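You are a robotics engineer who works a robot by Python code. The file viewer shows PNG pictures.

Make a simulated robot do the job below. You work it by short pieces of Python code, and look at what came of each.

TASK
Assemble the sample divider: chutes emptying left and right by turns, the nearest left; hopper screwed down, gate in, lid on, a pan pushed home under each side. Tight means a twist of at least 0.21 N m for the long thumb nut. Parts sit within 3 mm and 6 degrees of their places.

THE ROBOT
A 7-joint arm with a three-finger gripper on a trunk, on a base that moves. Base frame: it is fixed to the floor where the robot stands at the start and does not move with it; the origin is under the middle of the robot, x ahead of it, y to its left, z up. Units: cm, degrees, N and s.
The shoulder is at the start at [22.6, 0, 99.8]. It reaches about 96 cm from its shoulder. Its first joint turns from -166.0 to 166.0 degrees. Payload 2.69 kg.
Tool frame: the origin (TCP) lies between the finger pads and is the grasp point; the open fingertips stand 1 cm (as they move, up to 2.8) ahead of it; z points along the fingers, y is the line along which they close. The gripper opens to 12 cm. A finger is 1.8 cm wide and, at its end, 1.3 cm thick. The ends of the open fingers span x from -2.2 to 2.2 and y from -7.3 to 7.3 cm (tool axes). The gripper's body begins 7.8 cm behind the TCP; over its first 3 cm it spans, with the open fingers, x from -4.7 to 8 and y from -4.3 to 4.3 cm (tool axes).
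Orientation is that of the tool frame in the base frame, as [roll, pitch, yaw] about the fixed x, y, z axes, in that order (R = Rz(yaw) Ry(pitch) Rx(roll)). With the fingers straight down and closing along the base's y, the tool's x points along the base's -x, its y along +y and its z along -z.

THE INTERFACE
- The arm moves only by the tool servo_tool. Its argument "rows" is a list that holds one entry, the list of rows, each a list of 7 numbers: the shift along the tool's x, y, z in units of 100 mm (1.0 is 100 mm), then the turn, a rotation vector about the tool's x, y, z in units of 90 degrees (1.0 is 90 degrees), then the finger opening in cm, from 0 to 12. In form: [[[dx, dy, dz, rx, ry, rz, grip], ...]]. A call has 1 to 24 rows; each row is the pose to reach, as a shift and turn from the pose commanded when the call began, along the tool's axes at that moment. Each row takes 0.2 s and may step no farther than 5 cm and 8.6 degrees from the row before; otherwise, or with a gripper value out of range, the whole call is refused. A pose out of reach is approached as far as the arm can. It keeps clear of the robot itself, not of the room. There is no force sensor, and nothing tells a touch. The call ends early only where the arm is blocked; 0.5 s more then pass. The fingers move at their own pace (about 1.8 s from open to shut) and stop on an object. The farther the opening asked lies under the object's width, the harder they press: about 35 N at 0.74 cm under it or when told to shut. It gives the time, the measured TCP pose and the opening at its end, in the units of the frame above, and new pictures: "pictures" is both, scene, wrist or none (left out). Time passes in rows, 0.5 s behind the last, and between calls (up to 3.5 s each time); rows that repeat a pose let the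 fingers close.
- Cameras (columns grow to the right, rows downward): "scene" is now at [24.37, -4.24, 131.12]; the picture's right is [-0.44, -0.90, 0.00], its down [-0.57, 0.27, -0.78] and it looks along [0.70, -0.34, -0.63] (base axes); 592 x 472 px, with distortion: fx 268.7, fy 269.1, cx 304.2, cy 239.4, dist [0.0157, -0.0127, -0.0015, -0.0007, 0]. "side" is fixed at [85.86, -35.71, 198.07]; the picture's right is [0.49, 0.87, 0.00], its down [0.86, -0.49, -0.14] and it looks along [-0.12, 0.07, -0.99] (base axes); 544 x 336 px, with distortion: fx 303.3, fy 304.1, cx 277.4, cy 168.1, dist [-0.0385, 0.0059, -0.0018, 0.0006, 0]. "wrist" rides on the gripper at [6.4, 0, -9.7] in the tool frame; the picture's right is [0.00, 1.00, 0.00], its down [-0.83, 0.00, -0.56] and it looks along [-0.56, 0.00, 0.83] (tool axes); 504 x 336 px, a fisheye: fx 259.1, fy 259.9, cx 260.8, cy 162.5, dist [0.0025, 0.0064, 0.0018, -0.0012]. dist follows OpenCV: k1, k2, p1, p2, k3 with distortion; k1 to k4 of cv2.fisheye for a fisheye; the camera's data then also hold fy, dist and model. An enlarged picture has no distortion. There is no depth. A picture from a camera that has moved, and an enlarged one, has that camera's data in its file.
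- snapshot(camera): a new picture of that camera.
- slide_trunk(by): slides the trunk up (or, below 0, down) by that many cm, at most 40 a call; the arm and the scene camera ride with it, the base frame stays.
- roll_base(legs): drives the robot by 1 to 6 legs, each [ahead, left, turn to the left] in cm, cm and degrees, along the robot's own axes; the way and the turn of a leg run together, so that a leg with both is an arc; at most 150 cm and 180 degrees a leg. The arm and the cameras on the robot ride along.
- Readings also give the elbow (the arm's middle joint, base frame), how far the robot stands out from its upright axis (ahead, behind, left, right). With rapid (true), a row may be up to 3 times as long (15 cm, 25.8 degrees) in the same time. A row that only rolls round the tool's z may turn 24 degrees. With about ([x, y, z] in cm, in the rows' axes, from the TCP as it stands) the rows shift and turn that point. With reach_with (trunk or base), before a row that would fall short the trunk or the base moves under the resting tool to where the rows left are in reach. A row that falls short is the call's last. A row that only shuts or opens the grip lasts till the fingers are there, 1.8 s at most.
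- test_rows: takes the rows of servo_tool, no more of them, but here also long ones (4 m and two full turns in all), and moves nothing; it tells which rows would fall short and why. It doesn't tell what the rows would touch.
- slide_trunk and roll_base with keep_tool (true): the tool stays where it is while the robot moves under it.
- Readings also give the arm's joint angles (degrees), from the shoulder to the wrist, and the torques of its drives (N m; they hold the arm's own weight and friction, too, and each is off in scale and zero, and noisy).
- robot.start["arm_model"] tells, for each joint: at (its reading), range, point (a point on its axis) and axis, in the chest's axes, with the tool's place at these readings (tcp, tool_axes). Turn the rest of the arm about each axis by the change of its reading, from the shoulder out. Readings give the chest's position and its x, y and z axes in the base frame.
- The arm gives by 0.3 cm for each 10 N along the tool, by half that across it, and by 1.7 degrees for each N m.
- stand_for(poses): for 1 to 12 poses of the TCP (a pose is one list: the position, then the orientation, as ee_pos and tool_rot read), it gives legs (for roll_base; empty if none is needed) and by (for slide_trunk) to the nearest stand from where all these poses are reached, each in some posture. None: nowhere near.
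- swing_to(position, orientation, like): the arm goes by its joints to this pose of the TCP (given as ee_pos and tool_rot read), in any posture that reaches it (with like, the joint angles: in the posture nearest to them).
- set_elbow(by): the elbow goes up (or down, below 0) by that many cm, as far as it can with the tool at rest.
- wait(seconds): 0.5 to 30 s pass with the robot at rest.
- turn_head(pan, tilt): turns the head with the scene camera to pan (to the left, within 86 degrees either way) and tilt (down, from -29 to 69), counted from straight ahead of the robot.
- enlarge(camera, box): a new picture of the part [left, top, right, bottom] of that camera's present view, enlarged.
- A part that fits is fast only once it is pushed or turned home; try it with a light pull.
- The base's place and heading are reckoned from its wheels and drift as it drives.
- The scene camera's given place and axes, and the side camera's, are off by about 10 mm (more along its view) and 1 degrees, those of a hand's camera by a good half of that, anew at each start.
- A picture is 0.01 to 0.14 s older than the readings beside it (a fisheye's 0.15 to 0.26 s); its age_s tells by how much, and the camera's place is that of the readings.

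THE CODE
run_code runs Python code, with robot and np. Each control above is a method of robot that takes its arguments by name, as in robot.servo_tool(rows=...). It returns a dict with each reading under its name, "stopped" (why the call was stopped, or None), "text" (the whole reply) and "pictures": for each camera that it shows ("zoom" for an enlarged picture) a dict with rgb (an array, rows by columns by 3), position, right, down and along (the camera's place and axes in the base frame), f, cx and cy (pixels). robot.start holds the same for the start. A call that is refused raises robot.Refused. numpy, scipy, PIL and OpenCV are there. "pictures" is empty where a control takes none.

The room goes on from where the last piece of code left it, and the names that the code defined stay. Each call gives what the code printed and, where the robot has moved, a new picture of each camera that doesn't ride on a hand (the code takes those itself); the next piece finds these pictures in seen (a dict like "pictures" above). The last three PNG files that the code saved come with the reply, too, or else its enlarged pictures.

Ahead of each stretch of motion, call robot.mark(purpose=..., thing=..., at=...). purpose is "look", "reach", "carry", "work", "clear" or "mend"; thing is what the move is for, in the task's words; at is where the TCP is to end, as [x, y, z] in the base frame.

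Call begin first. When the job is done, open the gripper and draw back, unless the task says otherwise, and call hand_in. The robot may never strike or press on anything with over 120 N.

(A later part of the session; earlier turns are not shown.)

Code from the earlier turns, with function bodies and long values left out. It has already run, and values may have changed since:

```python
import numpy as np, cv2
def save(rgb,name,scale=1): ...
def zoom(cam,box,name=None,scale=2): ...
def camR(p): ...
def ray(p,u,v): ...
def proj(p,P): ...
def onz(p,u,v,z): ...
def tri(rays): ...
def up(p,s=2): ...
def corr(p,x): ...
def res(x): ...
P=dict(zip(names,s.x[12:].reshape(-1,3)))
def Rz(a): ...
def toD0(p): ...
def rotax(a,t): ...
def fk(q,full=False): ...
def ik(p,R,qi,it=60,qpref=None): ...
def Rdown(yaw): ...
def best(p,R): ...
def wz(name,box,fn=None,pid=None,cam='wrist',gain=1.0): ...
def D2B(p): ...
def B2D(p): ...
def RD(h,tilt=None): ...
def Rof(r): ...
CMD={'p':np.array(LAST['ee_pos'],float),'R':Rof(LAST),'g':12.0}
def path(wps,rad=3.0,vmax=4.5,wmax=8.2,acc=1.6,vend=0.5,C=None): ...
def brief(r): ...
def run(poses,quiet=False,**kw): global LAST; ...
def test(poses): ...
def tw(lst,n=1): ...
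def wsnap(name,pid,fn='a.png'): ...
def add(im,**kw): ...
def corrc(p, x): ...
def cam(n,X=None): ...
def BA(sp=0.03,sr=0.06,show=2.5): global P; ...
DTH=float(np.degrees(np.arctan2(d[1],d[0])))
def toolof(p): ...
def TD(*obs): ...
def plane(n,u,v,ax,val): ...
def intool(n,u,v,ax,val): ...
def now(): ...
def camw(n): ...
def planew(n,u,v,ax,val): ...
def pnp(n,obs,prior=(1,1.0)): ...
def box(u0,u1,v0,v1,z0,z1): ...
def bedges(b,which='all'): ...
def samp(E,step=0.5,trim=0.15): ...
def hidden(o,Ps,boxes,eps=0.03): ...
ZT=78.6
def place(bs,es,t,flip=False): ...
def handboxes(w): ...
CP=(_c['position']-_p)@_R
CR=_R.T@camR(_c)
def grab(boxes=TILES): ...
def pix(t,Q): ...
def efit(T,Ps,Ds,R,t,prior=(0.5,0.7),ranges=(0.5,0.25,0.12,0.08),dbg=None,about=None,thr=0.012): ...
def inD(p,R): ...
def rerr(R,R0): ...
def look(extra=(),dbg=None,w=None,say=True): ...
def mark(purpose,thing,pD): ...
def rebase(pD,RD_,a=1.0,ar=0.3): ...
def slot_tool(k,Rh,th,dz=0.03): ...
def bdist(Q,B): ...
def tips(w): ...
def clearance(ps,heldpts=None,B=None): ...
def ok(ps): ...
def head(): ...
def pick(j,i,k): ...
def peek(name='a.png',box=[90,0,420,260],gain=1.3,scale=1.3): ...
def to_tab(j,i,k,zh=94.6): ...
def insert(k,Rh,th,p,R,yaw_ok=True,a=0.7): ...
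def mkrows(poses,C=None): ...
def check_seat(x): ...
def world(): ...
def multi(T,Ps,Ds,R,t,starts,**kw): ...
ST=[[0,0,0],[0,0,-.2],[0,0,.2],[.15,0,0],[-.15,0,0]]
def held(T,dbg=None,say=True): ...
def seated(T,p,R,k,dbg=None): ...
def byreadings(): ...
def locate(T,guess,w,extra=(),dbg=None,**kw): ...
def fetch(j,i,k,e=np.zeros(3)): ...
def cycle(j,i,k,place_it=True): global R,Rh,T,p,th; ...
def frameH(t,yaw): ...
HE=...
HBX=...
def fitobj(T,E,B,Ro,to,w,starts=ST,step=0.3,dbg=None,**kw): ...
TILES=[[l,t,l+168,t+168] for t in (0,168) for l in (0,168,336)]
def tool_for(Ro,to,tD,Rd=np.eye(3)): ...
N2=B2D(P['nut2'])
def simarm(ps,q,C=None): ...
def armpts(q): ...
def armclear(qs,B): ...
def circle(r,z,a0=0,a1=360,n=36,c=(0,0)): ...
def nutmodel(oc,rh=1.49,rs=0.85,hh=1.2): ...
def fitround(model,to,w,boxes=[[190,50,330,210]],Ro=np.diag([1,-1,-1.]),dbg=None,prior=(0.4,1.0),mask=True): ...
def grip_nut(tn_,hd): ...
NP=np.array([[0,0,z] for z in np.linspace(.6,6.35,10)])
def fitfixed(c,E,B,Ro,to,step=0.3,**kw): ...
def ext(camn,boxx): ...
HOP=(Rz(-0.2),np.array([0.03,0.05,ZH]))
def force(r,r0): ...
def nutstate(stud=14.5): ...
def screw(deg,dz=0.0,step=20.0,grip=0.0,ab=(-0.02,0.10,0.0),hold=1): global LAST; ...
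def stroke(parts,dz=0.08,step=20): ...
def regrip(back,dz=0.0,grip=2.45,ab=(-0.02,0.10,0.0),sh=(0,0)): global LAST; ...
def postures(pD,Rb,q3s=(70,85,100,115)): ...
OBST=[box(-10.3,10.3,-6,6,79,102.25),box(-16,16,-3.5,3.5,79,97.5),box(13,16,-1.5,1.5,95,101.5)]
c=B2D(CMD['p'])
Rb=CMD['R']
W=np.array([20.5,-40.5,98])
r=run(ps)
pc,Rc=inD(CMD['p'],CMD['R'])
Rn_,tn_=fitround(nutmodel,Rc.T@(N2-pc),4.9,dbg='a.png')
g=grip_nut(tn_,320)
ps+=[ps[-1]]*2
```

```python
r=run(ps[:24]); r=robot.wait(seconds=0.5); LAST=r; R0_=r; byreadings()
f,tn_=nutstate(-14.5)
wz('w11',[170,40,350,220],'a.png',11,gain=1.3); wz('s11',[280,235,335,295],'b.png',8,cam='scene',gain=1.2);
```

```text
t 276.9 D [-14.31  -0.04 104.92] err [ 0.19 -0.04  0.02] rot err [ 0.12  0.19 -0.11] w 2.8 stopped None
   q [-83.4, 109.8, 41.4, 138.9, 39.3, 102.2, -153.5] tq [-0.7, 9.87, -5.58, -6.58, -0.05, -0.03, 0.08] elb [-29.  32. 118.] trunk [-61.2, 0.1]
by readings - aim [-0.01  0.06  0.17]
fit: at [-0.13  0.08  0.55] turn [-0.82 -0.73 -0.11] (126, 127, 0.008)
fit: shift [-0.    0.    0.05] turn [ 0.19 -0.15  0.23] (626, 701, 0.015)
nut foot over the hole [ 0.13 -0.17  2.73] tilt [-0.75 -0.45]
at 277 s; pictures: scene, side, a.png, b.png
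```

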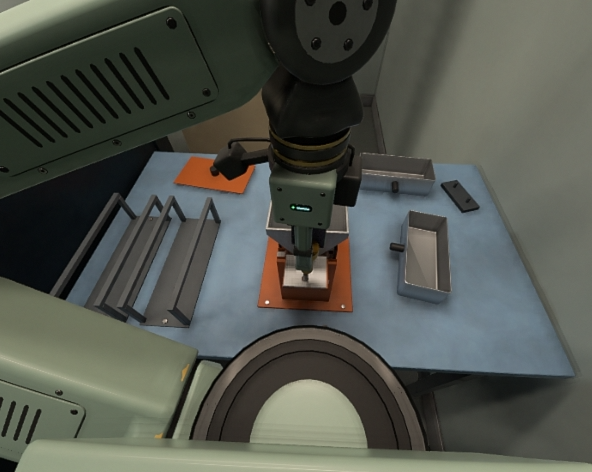

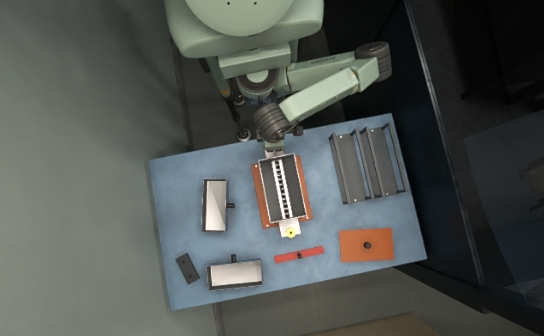

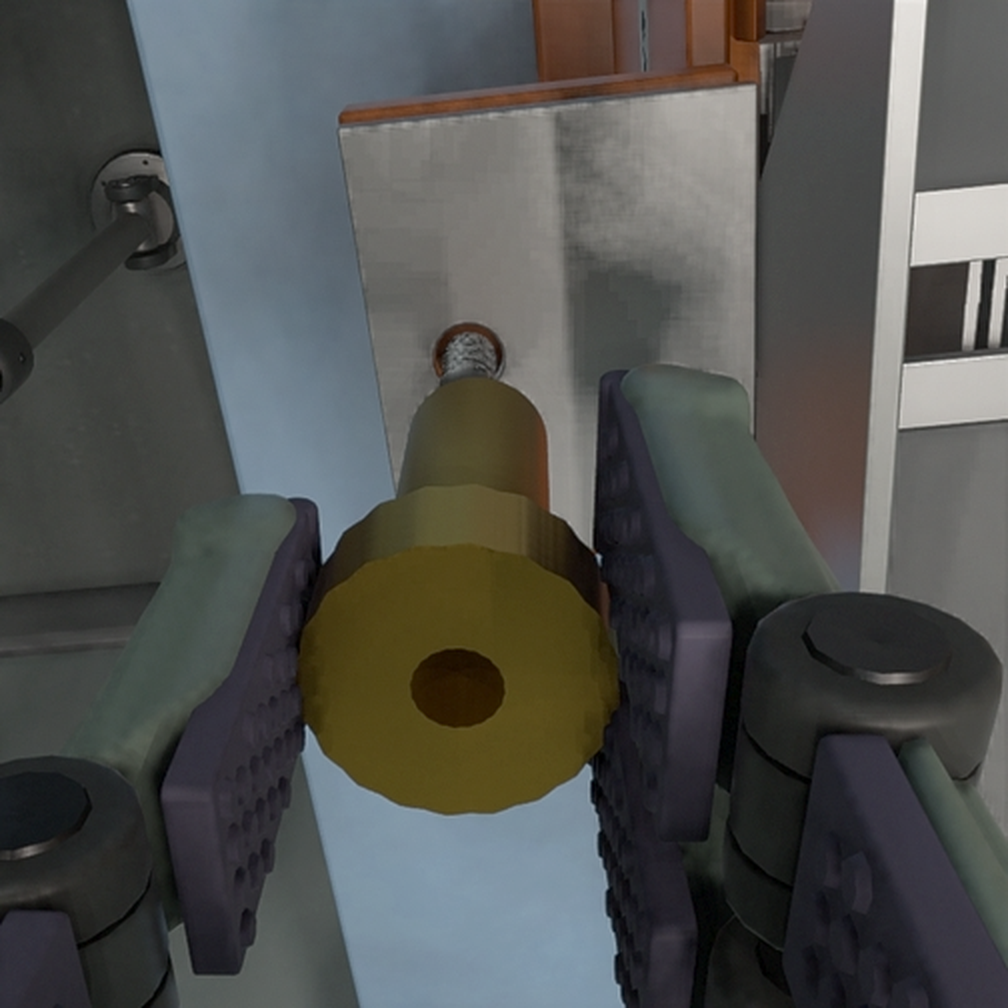

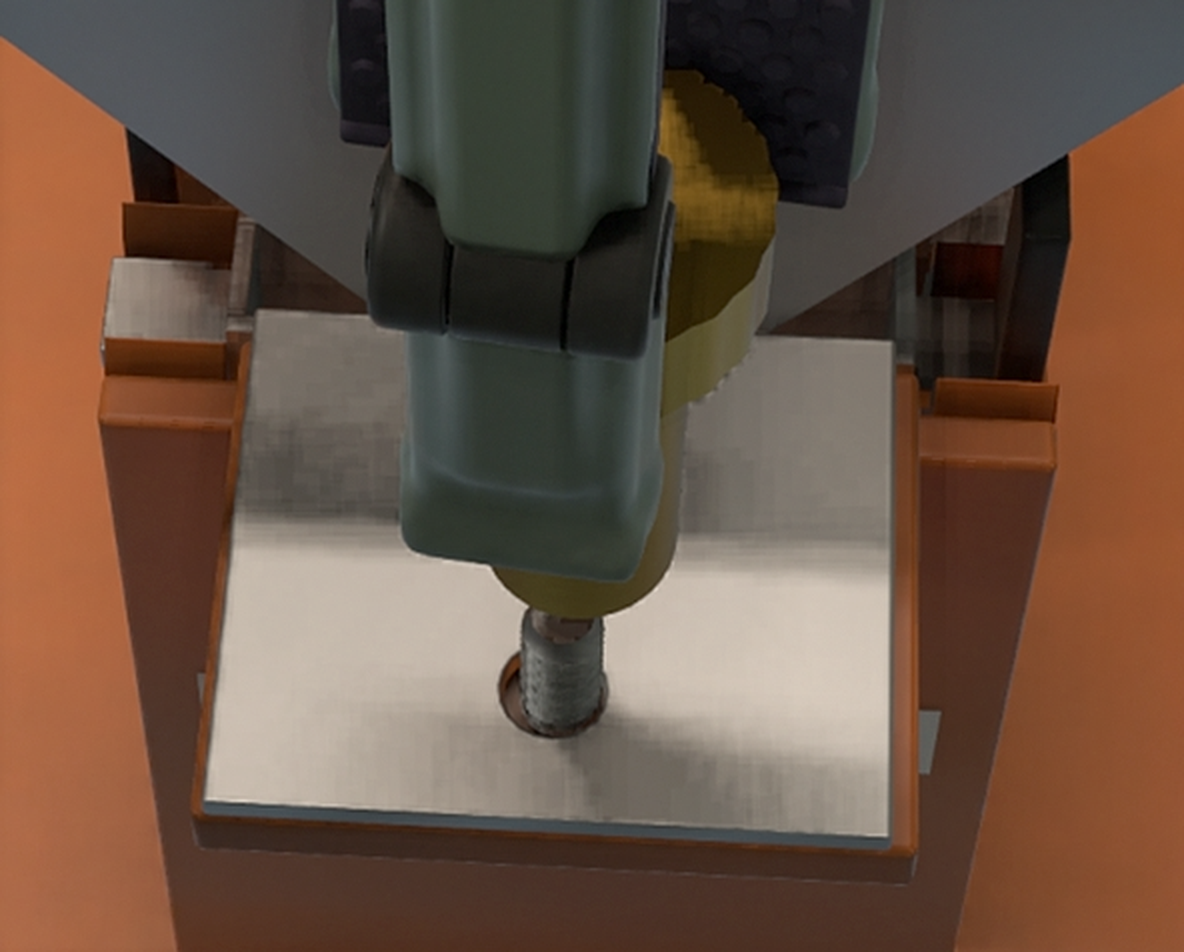

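```python
c=B2D(CMD['p'])+[-0.13,0.08,0]; Rb=CMD['R']
ps=path([(D2B(c+[0,0,-.6]),Rb,0,.6),(D2B(c+[0,0,-2.5]),Rb,0,.4)],rad=.1,vend=.25); ps+=[ps[-1]]
test(ps+[(ps[-1][0],Rb@Rz(a),0) for a in range(30,331,30)][:-1]+[(ps[-1][0],Rb@Rz(318),0)])
r=run(ps); print(force(r,R0_)); f,tn_=nutstate(-14.5); R1_=r
```

```text
every row is in reach
t 278.9 D [-14.4    0.05 102.65] err [ 0.23 -0.03  0.25] rot err [ 0.13  0.29 -0.01] w 2.8 stopped None
   q [-84.0, 108.4, 43.9, 142.1, 41.6, 100.1, -153.7] tq [0.8, 10.09, -4.64, -4.63, -0.08, -0.56, -0.07] elb [-29.  32. 117.] trunk [-61.2, 0.1]
(array([1.39, 3.51, 7.34]), -0.15)
fit: at [-0.14  0.08  0.55] turn [-0.64 -1.59 -0.05] (127, 127, 0.007)
fit: shift [-0.06  0.08 -0.23] turn [ 0.31 -0.12  0.29] (539, 691, 0.015)
nut foot over the hole [ 0.05 -0.09  0.52] tilt [-0.7 -1.2]
at 279 s; pictures: scene, side, 657_zoom.png, 658_zoom.png, 659_zoom.png
```

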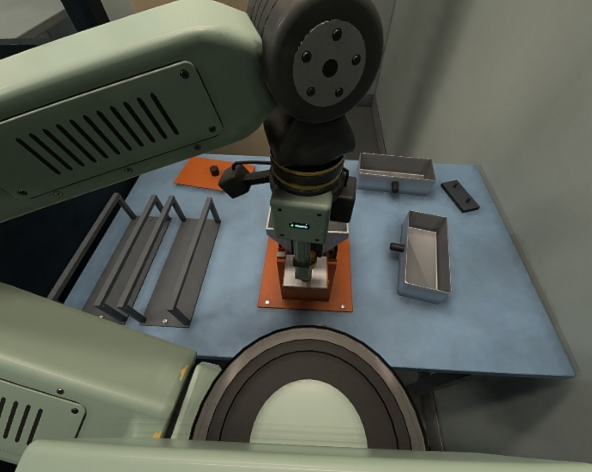

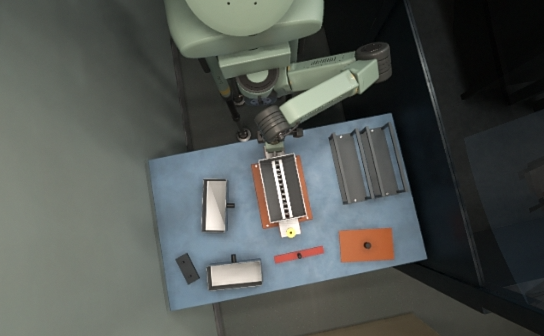

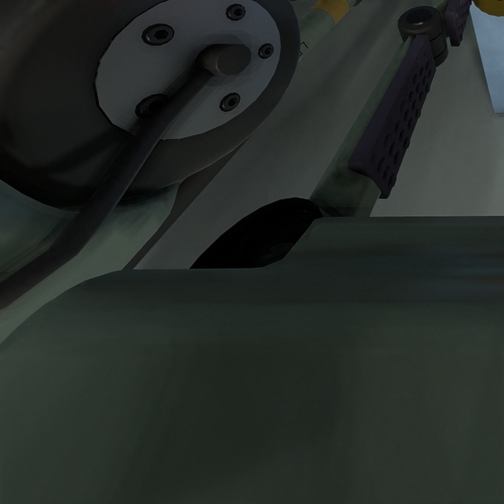

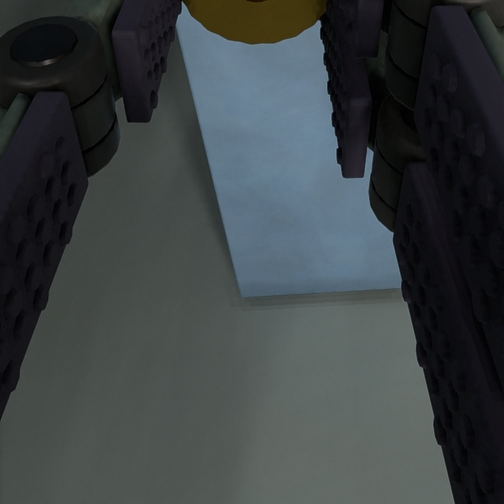

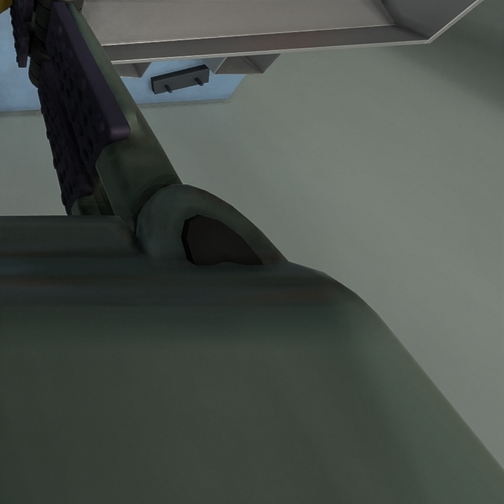

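```python
mark('work','thumb nut 2',B2D(CMD['p'])+[0,0,-.4])
ab1=np.array([-0.18,0.08,0]); ab2=np.array([-0.02,0.10,0])
r=screw(318,0,step=20,grip=0.0,ab=ab1,hold=0); print(force(r,R1_))
# wind back about the stud, and end with the nut in the middle of the pads
Rn=CMD['R']@Rz(-330); sh=(CMD['R']@ab1-CMD['R']@ab2)@Rz(DTH)
r=regrip(330,dz=-0.1,grip=0.0,ab=ab2,sh=sh[:2]); f,tn_=nutstate(-14.5)
wz('s11',[280,235,335,295],'b.png',8,cam='scene',gain=1.2);
```

```text
t 282.6 D [-14.56  -0.15 102.4 ] err [ 0.18 -0.14  0.  ] rot err [ 0.5  -0.01 -0.41] w 2.8 stopped None
   q [-72.8, 98.8, 41.2, 142.4, 43.7, 110.0, 153.1] tq [0.8, 11.18, -5.05, -5.34, -0.14, -0.76, 0.08] elb [-22.  32. 112.] trunk [-61.2, 0.1]
(array([-0.46,  1.55, -3.36]), 0.15)
t 288.3 D [-14.48  -0.19 102.41] err [ 0.19 -0.09 -0.09] rot err [ 0.19  0.12 -0.01] w 2.84 stopped None
   q [-87.0, 111.8, 44.0, 142.2, 40.5, 96.9, -162.8] tq [-0.3, 9.37, -5.18, -6.94, 0.28, -0.1, 0.07] elb [-31.  31. 120.] trunk [-61.2, 0.1]
fit: at [0.18 0.11 0.57] turn [-0.05 -0.23  0.01] (127, 127, 0.007)
fit: shift [-0.14  0.07  0.14] turn [-0.04  0.35  0.21] (515, 632, 0.016)
nut foot over the hole [ 0.03 -0.06  0.23] tilt [-0.39 -0.28]
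at 288 s; pictures: scene, side, b.png
```

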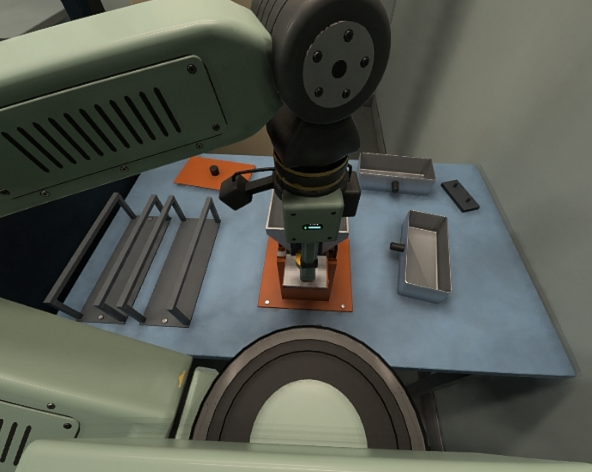

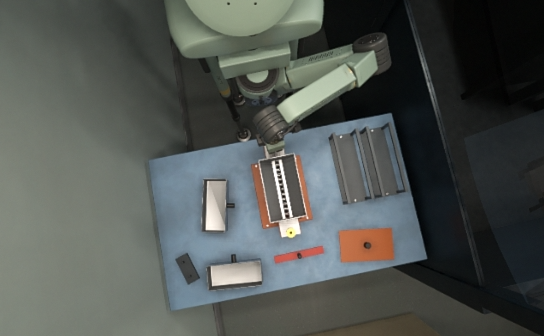

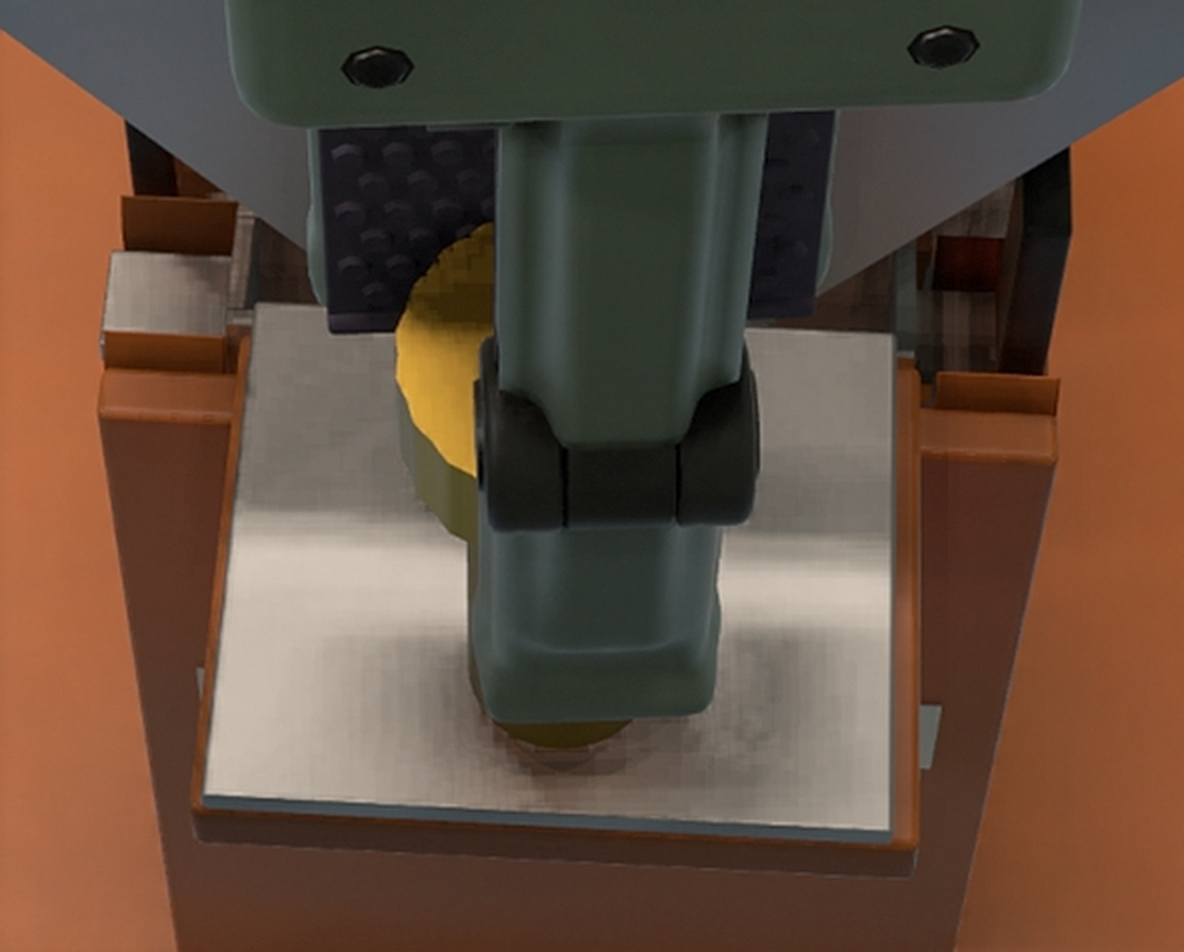

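```python
def fullstroke(deg,dz,back):
    global tn_,f
    ab=np.array([tn_[0]-0.1,tn_[1]-0.03,0]); off=(CMD['R']@np.array([tn_[0]-0.06,0,0]))@Rz(DTH)
    r=screw(deg,dz,step=21,grip=0.0,ab=ab,hold=0)
    if abs(r['joint torques'][6]-0.08)>0.25 or r['stopped']: return True
    r=regrip(back,dz=0.0,grip=0.0,ab=ab,sh=0.7*off[:2]); f,tn_=nutstate(-14.5); return False
for k in range(2):
    if fullstroke(330,0.11,330): print('tight'); break
peek('a.png',box=[170,40,350,220],scale=1.2)
```

```text
t 292.1 D [-14.37  -0.18 102.36] err [ 0.25 -0.06 -0.03] rot err [ 0.3   0.09 -0.21] w 2.84 stopped None
   q [-72.7, 98.8, 41.6, 142.4, 44.0, 109.5, 153.0] tq [0.39, 11.18, -5.9, -6.82, 0.44, -0.21, 0.09] elb [-22.  32. 112.] trunk [-61.2, 0.1]
t 298.0 D [-14.33  -0.12 102.38] err [ 0.34 -0.1  -0.01] rot err [ 0.08  0.21 -0.21] w 2.76 stopped None
   q [-86.9, 111.4, 44.3, 142.2, 40.7, 97.1, -162.7] tq [-0.21, 8.89, -5.48, -5.49, -0.53, 0.33, 0.12] elb [-30.  31. 119.] trunk [-61.2, 0.1]
fit: at [0.09 0.04 0.58] turn [-0.22 -0.36 -0.05] (127, 127, 0.007)
fit: shift [-0.19  0.07  0.13] turn [0.07 0.17 0.35] (515, 628, 0.017)
nut foot over the hole [ 0.03 -0.06  0.11] tilt [-0.36 -0.32]
t 302.1 D [-14.4   -0.13 102.25] err [ 0.28 -0.11 -0.03] rot err [ 0.12 -0.16 -0.41] w 2.76 stopped None
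   q [-75.6, 100.9, 42.2, 142.6, 43.8, 107.2, 156.0] tq [-0.95, 11.0, -6.43, -4.88, -1.28, 0.9, 0.07] elb [-24.  32. 113.] trunk [-61.2, 0.1]
t 307.7 D [-14.41  -0.02 102.29] err [ 0.27 -0.02  0.01] rot err [0.1  0.01 0.09] w 2.84 stopped None
   q [-87.3, 111.5, 44.3, 142.6, 40.8, 96.6, -162.7] tq [0.1, 8.92, -5.44, -5.54, -0.69, 0.15, 0.16] elb [-31.  32. 119.] trunk [-61.2, 0.1]
fit: at [0.08 0.1  0.58] turn [-0.1  -0.23 -0.  ] (127, 127, 0.007)
fit: shift [-0.14  0.11  0.15] turn [0.27 0.04 0.23] (519, 626, 0.018)
nut foot over the hole [ 0.03 -0.09 -0.01] tilt [-0.13  0.02]
at 308 s; pictures: scene, side, a.png
```

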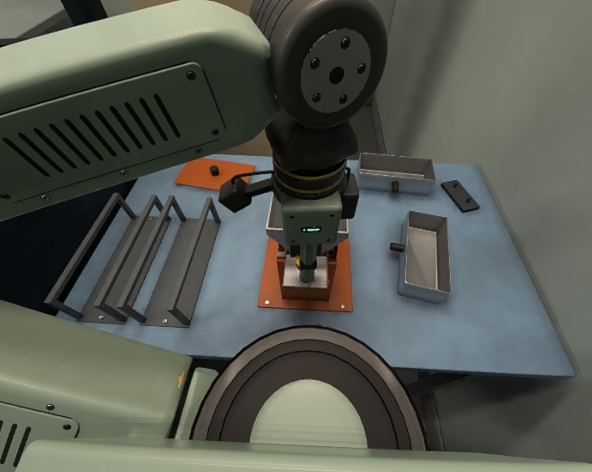

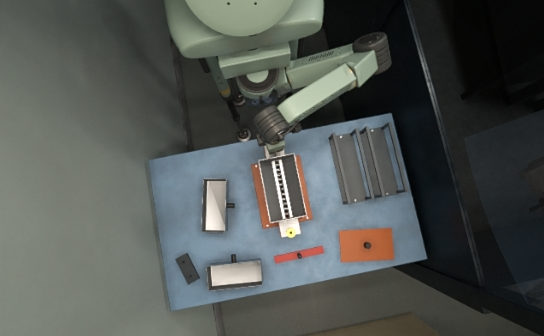

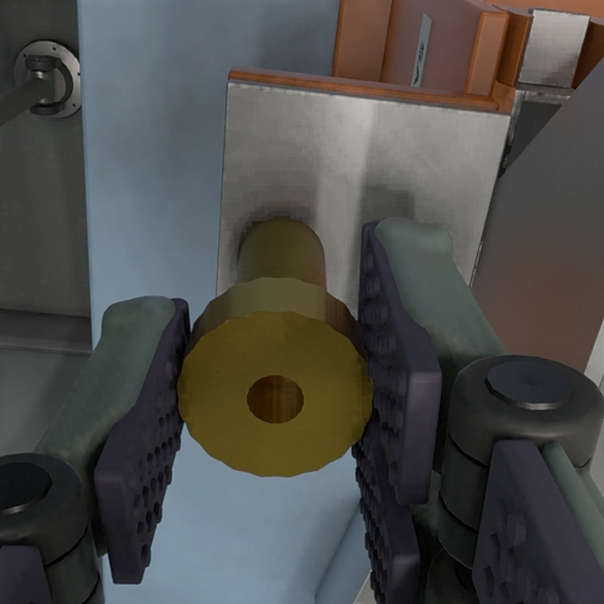

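```python
def parts(ps_,dz):
    ab=np.array([tn_[0]-0.1,tn_[1]-0.03,0])
    for i,dg in enumerate(ps_):
        r=screw(dg,dz if i==0 else 0,step=20 if dg>100 else 15,grip=0.0,ab=ab,hold=0)
        if r['joint torques'][6]-0.08>0.2 or r['stopped']: return True
    return False
print('twist rose?',parts([200,45,45,40],0.1))
peek('a.png',box=[170,40,350,220],scale=1.2)
```

```text
t 310.4 D [-14.31  -0.17 102.23] err [ 0.24 -0.14  0.05] rot err [ 0.19 -0.05 -0.01] w 2.84 stopped None
   q [-79.7, 104.4, 43.6, 142.8, 43.5, 103.2, 29.8] tq [-0.08, 10.85, -5.57, -6.16, -0.12, 0.13, 0.0] elb [-26.  32. 115.] trunk [-61.2, 0.1]
t 311.6 D [-14.34  -0.22 102.21] err [ 0.25 -0.15  0.03] rot err [ 0.19 -0.12 -0.11] w 2.84 stopped None
   q [-79.1, 104.1, 43.4, 142.7, 43.4, 103.7, 74.2] tq [-0.39, 10.15, -6.38, -5.43, -0.72, 0.02, 0.1] elb [-26.  32. 115.] trunk [-61.2, 0.1]
t 312.6 D [-14.5   -0.16 102.09] err [ 0.14 -0.1  -0.09] rot err [ 0.17 -0.14  0.29] w 2.81 stopped None
   q [-79.2, 104.0, 43.4, 142.9, 43.4, 103.6, 118.9] tq [-0.07, 10.61, -5.23, -5.29, -0.83, 0.12, 0.01] elb [-26.  32. 115.] trunk [-61.2, 0.1]
t 313.9 D [-14.53  -0.13 102.08] err [ 0.15 -0.1  -0.1 ] rot err [ 0.2  -0.1   0.09] w 2.81 stopped None
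   q [-74.4, 99.6, 42.1, 142.9, 44.2, 108.1, 154.3] tq [-0.31, 12.02, -6.65, -7.32, 0.06, 0.04, 0.02] elb [-23.  32. 112.] trunk [-61.2, 0.1]
twist rose? False
at 314 s; pictures: scene, side, a.png
```

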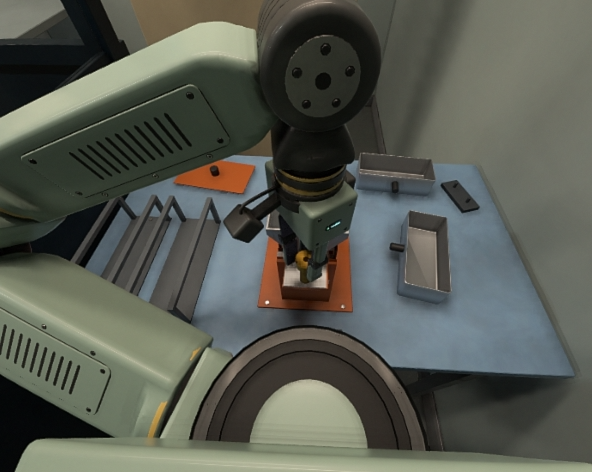

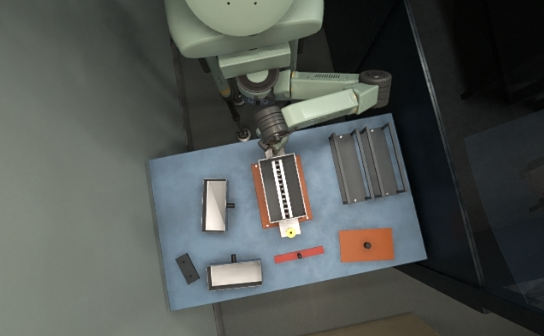

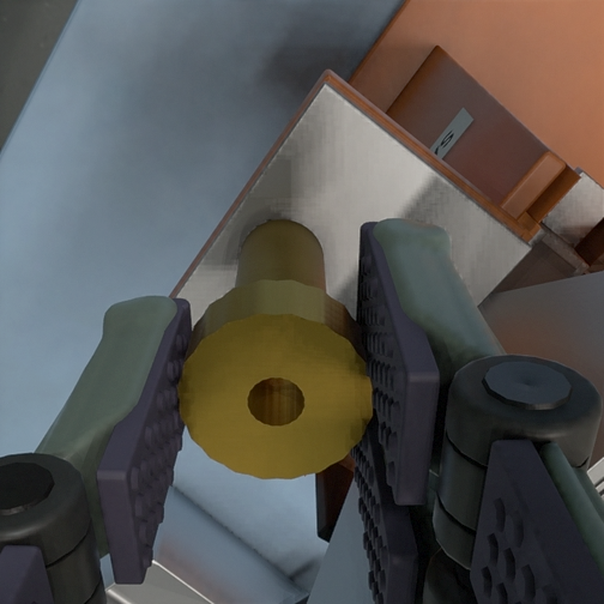

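```python
ab=np.array([tn_[0]-0.1,tn_[1]-0.03,0])
r=regrip(300,dz=0.0,grip=0.0,ab=ab); f,tn_=nutstate(-14.5)
print('twist rose?',parts([60,45,45,45,45,45],0.03))
peek('a.png',box=[170,40,350,220],scale=1.2)
```

```text
t 319.4 D [-14.58  -0.31 102.26] err [ 0.09 -0.35  0.08] rot err [-0.   -0.   -0.31] w 2.75 stopped None
   q [-84.9, 109.3, 43.9, 142.6, 41.5, 98.6, -135.0] tq [-0.59, 10.05, -4.93, -4.82, -1.1, 1.05, 0.05] elb [-29.  32. 118.] trunk [-61.2, 0.1]
fit: at [0.22 0.05 0.71] turn [-0.01 -0.39 -0.03] (126, 127, 0.007)
fit: shift [-0.07  0.23  0.04] turn [0.32 0.29 0.55] (467, 817, 0.019)
nut foot over the hole [ 0.02 -0.07 -0.13] tilt [-0.47 -0.02]
t 320.8 D [-14.58  -0.11 102.24] err [ 0.14 -0.26  0.09] rot err [ 0.01 -0.1   0.19] w 2.75 stopped None
   q [-80.6, 105.1, 42.9, 142.5, 42.5, 102.9, -79.8] tq [-1.25, 10.19, -5.27, -5.58, 0.57, 1.18, 0.06] elb [-27.  33. 115.] trunk [-61.2, 0.1]
t 321.8 D [-14.49  -0.06 102.38] err [ 0.19 -0.29  0.23] rot err [-0.    0.    0.19] w 2.75 stopped None
   q [-80.4, 104.5, 43.0, 142.6, 42.8, 103.3, -34.8] tq [-1.21, 10.46, -4.88, -5.57, 0.32, 1.32, 0.08] elb [-27.  32. 115.] trunk [-61.2, 0.1]
t 323.1 D [-14.24   0.1  102.24] err [ 0.36 -0.16  0.09] rot err [0.1  0.01 0.49] w 2.75 stopped None
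   q [-80.3, 104.6, 43.3, 142.5, 43.0, 103.4, 9.8] tq [-0.14, 10.69, -5.77, -6.62, 0.13, 0.82, 0.46] elb [-27.  33. 115.] trunk [-61.2, 0.1]
twist rose? True
at 323 s; pictures: scene, side, a.png
```

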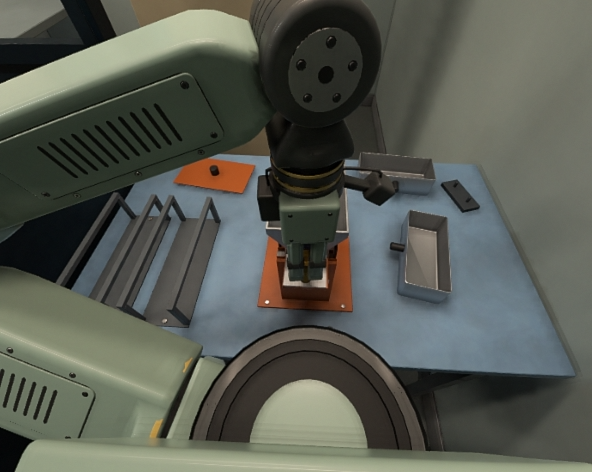

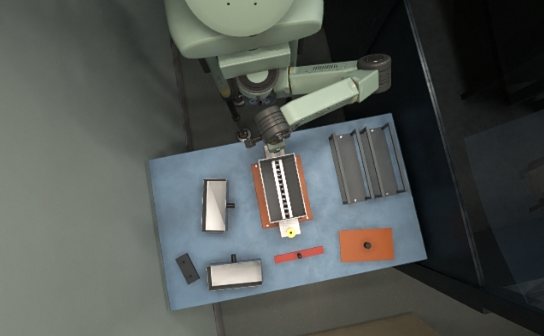

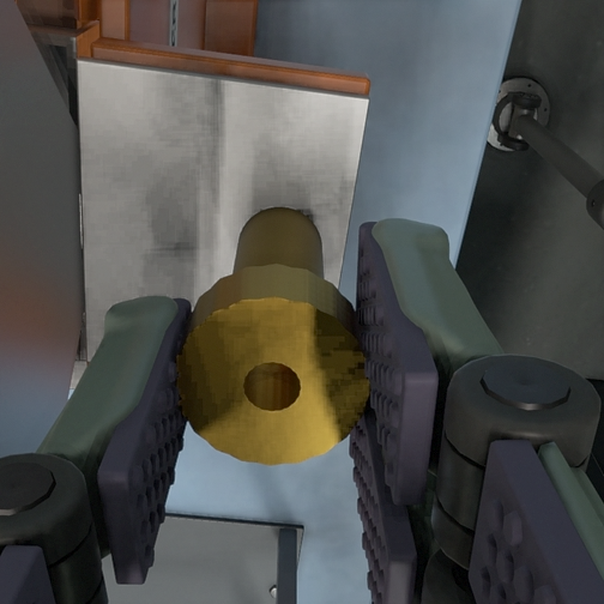

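```python
r=screw(7,0,step=4,grip=0.0,ab=np.array([tn_[0]-0.1,tn_[1]-0.03,0]),hold=0)
o,d=ray(camw('w10'),950,232); pk,e=tri([(o,d),ray(cam('sd_lid'),267,398)]); GK=B2D(pk); print('gate knob top',GK,e)
print('knob dia',np.linalg.norm(plane('sd_lid',250,398,2,GK[2])-plane('sd_lid',285,398,2,GK[2])))
print('lid knob',B2D(P['lidknob']),'dia',np.linalg.norm(plane('sd_lid',773,316,2,81.5)-plane('sd_lid',821,316,2,81.5)),[B2D(P[k]) for k in ('lidNL','lidNR','lidFL','lidFR')])
postures([25.36,1.95,82.3],RD(0),(80,90,100))
```

```text
t 323.8 D [-14.4    0.19 102.24] err [ 0.19 -0.08  0.09] rot err [-0.3   0.    0.89] w 2.78 stopped None
   q [-81.7, 105.4, 43.9, 142.7, 43.1, 102.0, 17.8] tq [-0.08, 10.0, -5.86, -5.44, -0.1, 1.04, 0.52] elb [-27.  32. 116.] trunk [-61.2, 0.1]
gate knob top [25.26  1.81 83.54] [0.06285868607677732, 0.06285868607676422]
knob dia 1.6963974149542322
lid knob [26.8  28.41 81.51] dia 2.3741486516003683 [array([22.37, 39.53, 79.37]), array([19.3 , 19.  , 79.52]), array([34.37, 37.84, 79.35]), array([31.35, 17.36, 79.27])]
[-42.  84.  80.  80.  97.  99. -37.] 0.0 [ -5.  21. 101.] [1.5]
[-42.  93.  90.  80.  87.  90. -37.] 0.0 [ -5.  21. 105.] [2.4]
[-41. 101. 100.  80.  77.  82. -36.] 0.0 [ -6.  20. 110.] [3.4]
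at 324 s; pictures: scene, side
```

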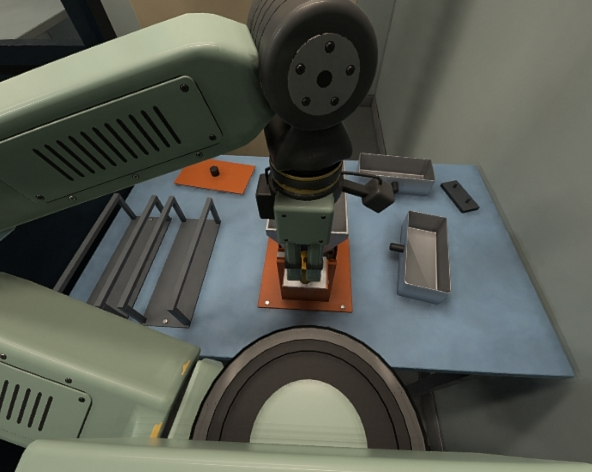

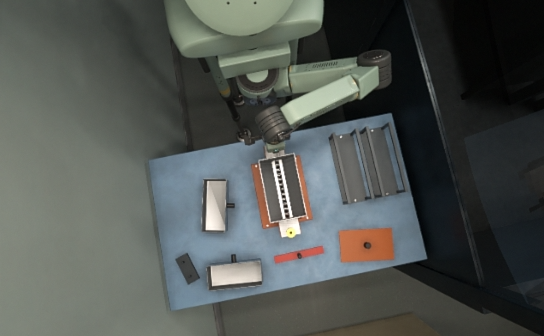

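```python
OBST.append(box(-16,-13,-1.5,1.5,95,101.5))
c=B2D(CMD['p']); Rb=CMD['R']; mark('clear','thumb nut 2',c+[0,0,4.5]); print(head())
r=run([(CMD['p'],Rb,3.8)]+path([(D2B(c+[0,0,2.2]),Rb,3.8,2.5)],C=dict(p=CMD['p'],R=Rb,g=3.8),vend=1.0),quiet=True)
GY=90.77; GC=np.array([25.33,1.9,ZT])
mark('reach','gate',GC+[0,0,5])
ps=path([(D2B(c+[0,0,5]),Rb,3.8,3),(D2B([23.5,1.9,107.2]),RD(352),3.8),(D2B(GC+[0,0,17]),RD(270+GY),3.8),(D2B(GC+[0,0,9]),RD(270+GY),3.8,3)],rad=[1.4,4,2]); ps+=[ps[-1]]*2
print(len(ps),clearance(ps,None,OBST)); ok(ps)
r=run(ps); print(armclear([r['joint angles']],OBST))
GE=bedges(box(-9.68,9.68,-1.38,1.38,0,.4),'top')
def withknob(E,r,z0,z1,oc):
    Ps,Ds=samp(E,0.3); az=np.degrees(np.arctan2(oc[1],oc[0])); parts=[(Ps,Ds),circle(r,z1-.12,az+100,az+260,24),circle(r,z0,az-75,az+75,20)]
    return np.vstack([p[0] for p in parts]),np.vstack([p[1] for p in parts])
def fitpart(T,E,knob,Ro,to,w,dbg=None,B=(),**kw):
    oc=(CP-to)@Ro; Ps,Ds=withknob(E,*knob,oc); k=~hidden(CP,Ps@Ro.T+to,handboxes(w),0)
    if len(B): k&=~hidden(oc,Ps,B)
    kw.setdefault('prior',(0.4,2)); kw.setdefault('ranges',(0.5,0.25,0.12,0.08)); kw.setdefault('thr',0.006); kw.setdefault('about',[0,0,0])
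    Rn,tn,x,info=multi(T,Ps[k],Ds[k],CR.T@Ro,CR.T@(to-CP),ST,**kw)
    if dbg: efit(T,Ps[k],Ds[k],Rn,tn,ranges=(0.06,),dbg=dbg,thr=0.006,prior=(.01,.01))
    print('fit: shift',x[:3],'turn',x[3:],info); return CR@Rn,CR@tn+CP
T=grab(TILES); pc,Rc=inD(CMD['p'],CMD['R']); GKN=(0.85,0.4,4.94)
Ro,to=fitpart(T,GE,GKN,Rc.T@Rz(GY),Rc.T@(GC-pc),3.8,dbg='a.png'); print(pc+Rc@to,rerr(Rc@Ro,Rz(90)))
```

```text
-91.00000000000006
20 [0.8, 1.4, 2.4, 2.4, 2.4, 2.4, 2.4, 2.4, 2.4, 2.4, 3.1, 3.3, 4.9, 6.2, 6.9, 7.1, 7.2, 7.2, 7.2, 7.2]
t 329.2 D [25.4   1.91 87.62] err [0.07 0.01 0.02] rot err [ 0.2   0.1  -0.18] w 3.82 stopped None
   q [-41.3, 103.8, 95.5, 78.3, 75.5, 87.7, -36.0] tq [-0.32, 21.48, -9.76, -2.0, 0.01, -0.03, 0.03] elb [ -6.  20. 112.] trunk [-61.2, 0.1]
[6.5]
fit: shift [-0.21  0.12 -0.2 ] turn [0.52 0.68 0.48] (234, 175, 0.007)
[25.21  1.69 78.39] [-0.68  0.52  1.25]
at 329 s; pictures: scene, side, a.png
```

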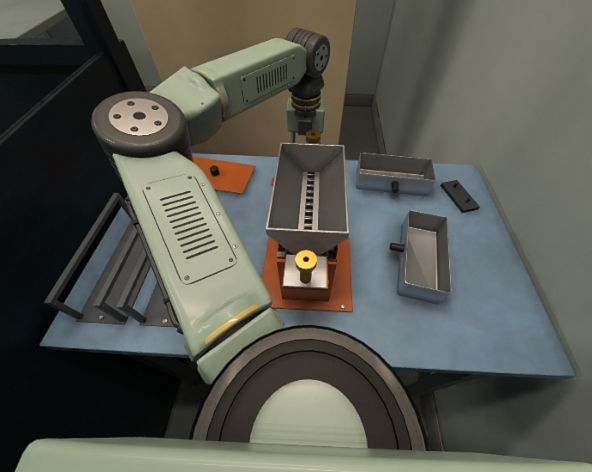

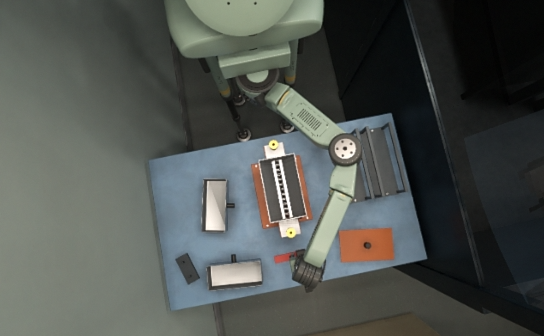

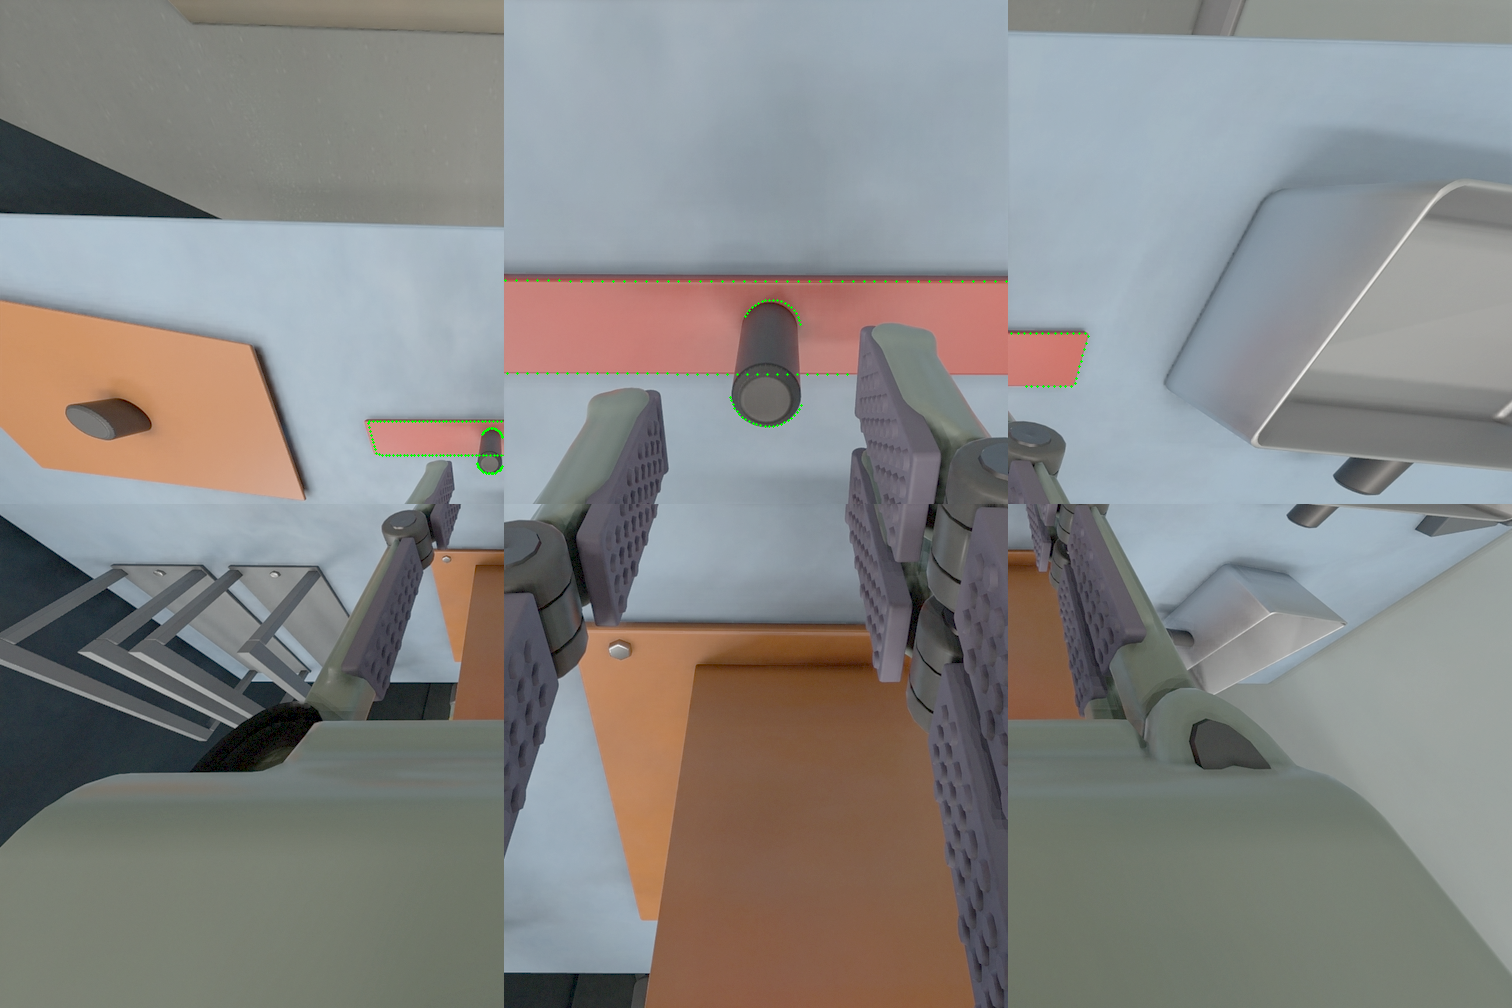

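```python
pc,Rc=inD(CMD['p'],CMD['R']); g=pc+Rc@(to+Ro@[0,0,4.0]-[0.06,0.1,1.0]); Rb=CMD['R']
ps=path([(D2B(g),Rb,2.8,1.6)]); ps+=[ps[-1],(ps[-1][0],Rb,0.0)]
r=run(ps); print(armclear([r['joint angles']],OBST)); assert 1.2<r['width']<1.9
mark('carry','gate',[0,0,100.85])
Rg=Rc.T@Rz(GY+.3); tg=np.array([0.06,0.1,5.0]); GP=samp(bedges(box(-9.68,9.68,-1.38,1.38,0,.4)),0.6,0)[0]@Rg.T+tg
ps=path([(D2B(g+[0,0,20]),Rb,0,4),(D2B([23,1.5,109.6]),RD(355),0),(D2B([0,0,109.6]),RD(270),0),(D2B([0,0,108.2]),RD(270),0,1.2)],rad=[2,3,.7],vend=.4,acc=1.3); ps+=[ps[-1]]*2
print(len(ps),clearance(ps,GP,OBST)); ok(ps)
```

```text
t 331.9 D [25.36  1.79 83.31] err [ 0.17 -0.05 -0.08] rot err [ 0.2   0.1  -0.18] w 1.46 stopped None
   q [-41.5, 100.8, 98.0, 80.0, 78.0, 84.3, -37.1] tq [-0.78, 20.15, -9.04, -1.68, 0.04, -0.01, 0.05] elb [ -6.  20. 110.] trunk [-61.2, 0.1]
[3.8]
22 [7.8, 7.8, 7.8, 7.8, 7.8, 7.8, 6.8, 5.0, 3.4, 3.1, 2.3, 2.3, 2.3, 2.3, 2.3, 2.3, 2.3, 2.3, 1.9, 1.0, 1.0, 1.0]
at 332 s; pictures: scene, side
```

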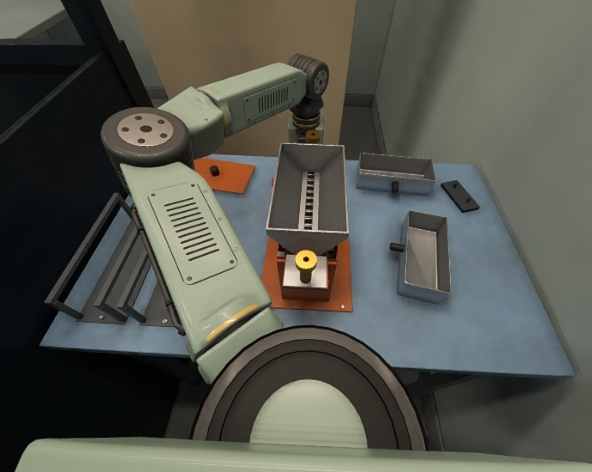

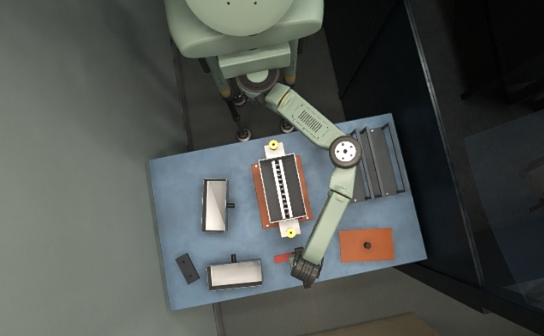

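```python
r=run(ps); byreadings()
T=grab(TILES); pc,Rc=inD(CMD['p'],CMD['R'])
Rg,tg=fitpart(T,GE,GKN,Rg,tg,1.5,dbg='a.png',prior=(.3,3),about=[0,0,4])
Ro,to=fitobj(T,HE,HBX,Rc.T@HOP[0],Rc.T@(HOP[1]-pc),1.5,about=[0,0,3])
print('gate in hopper',Ro.T@(tg-to),rerr(Ro.T@Rg,np.eye(3)),'hopper by aim',pc+Rc@to,rerr(Rc@Ro,np.eye(3)))
```

```text
t 336.4 D [  0.15  -0.26 108.05] err [ 0.15 -0.26 -0.15] rot err [ 0.    0.3  -0.11] w 1.46 stopped None
   q [-64.5, 110.0, 55.3, 115.1, 55.0, 110.0, 27.5] tq [0.21, 12.58, -7.72, -4.38, 0.05, -0.07, 0.12] elb [-18.  28. 118.] trunk [-61.2, 0.1]
by readings - aim [0.05 0.04 0.04]
fit: shift [-0.09 -0.01  0.19] turn [ 0.07 -0.47  0.11] (162, 136, 0.013)
fit: shift [-0.06 -0.01  0.07] turn [-0.3  -0.31  0.24] (630, 613, 0.013)
gate in hopper [-0.1  -0.13  7.75] [ 0.38 -0.17  0.36] hopper by aim [-0.01  0.02 95.64] [-0.3  -0.31  0.04]
at 336 s; pictures: scene, side, a.png
```

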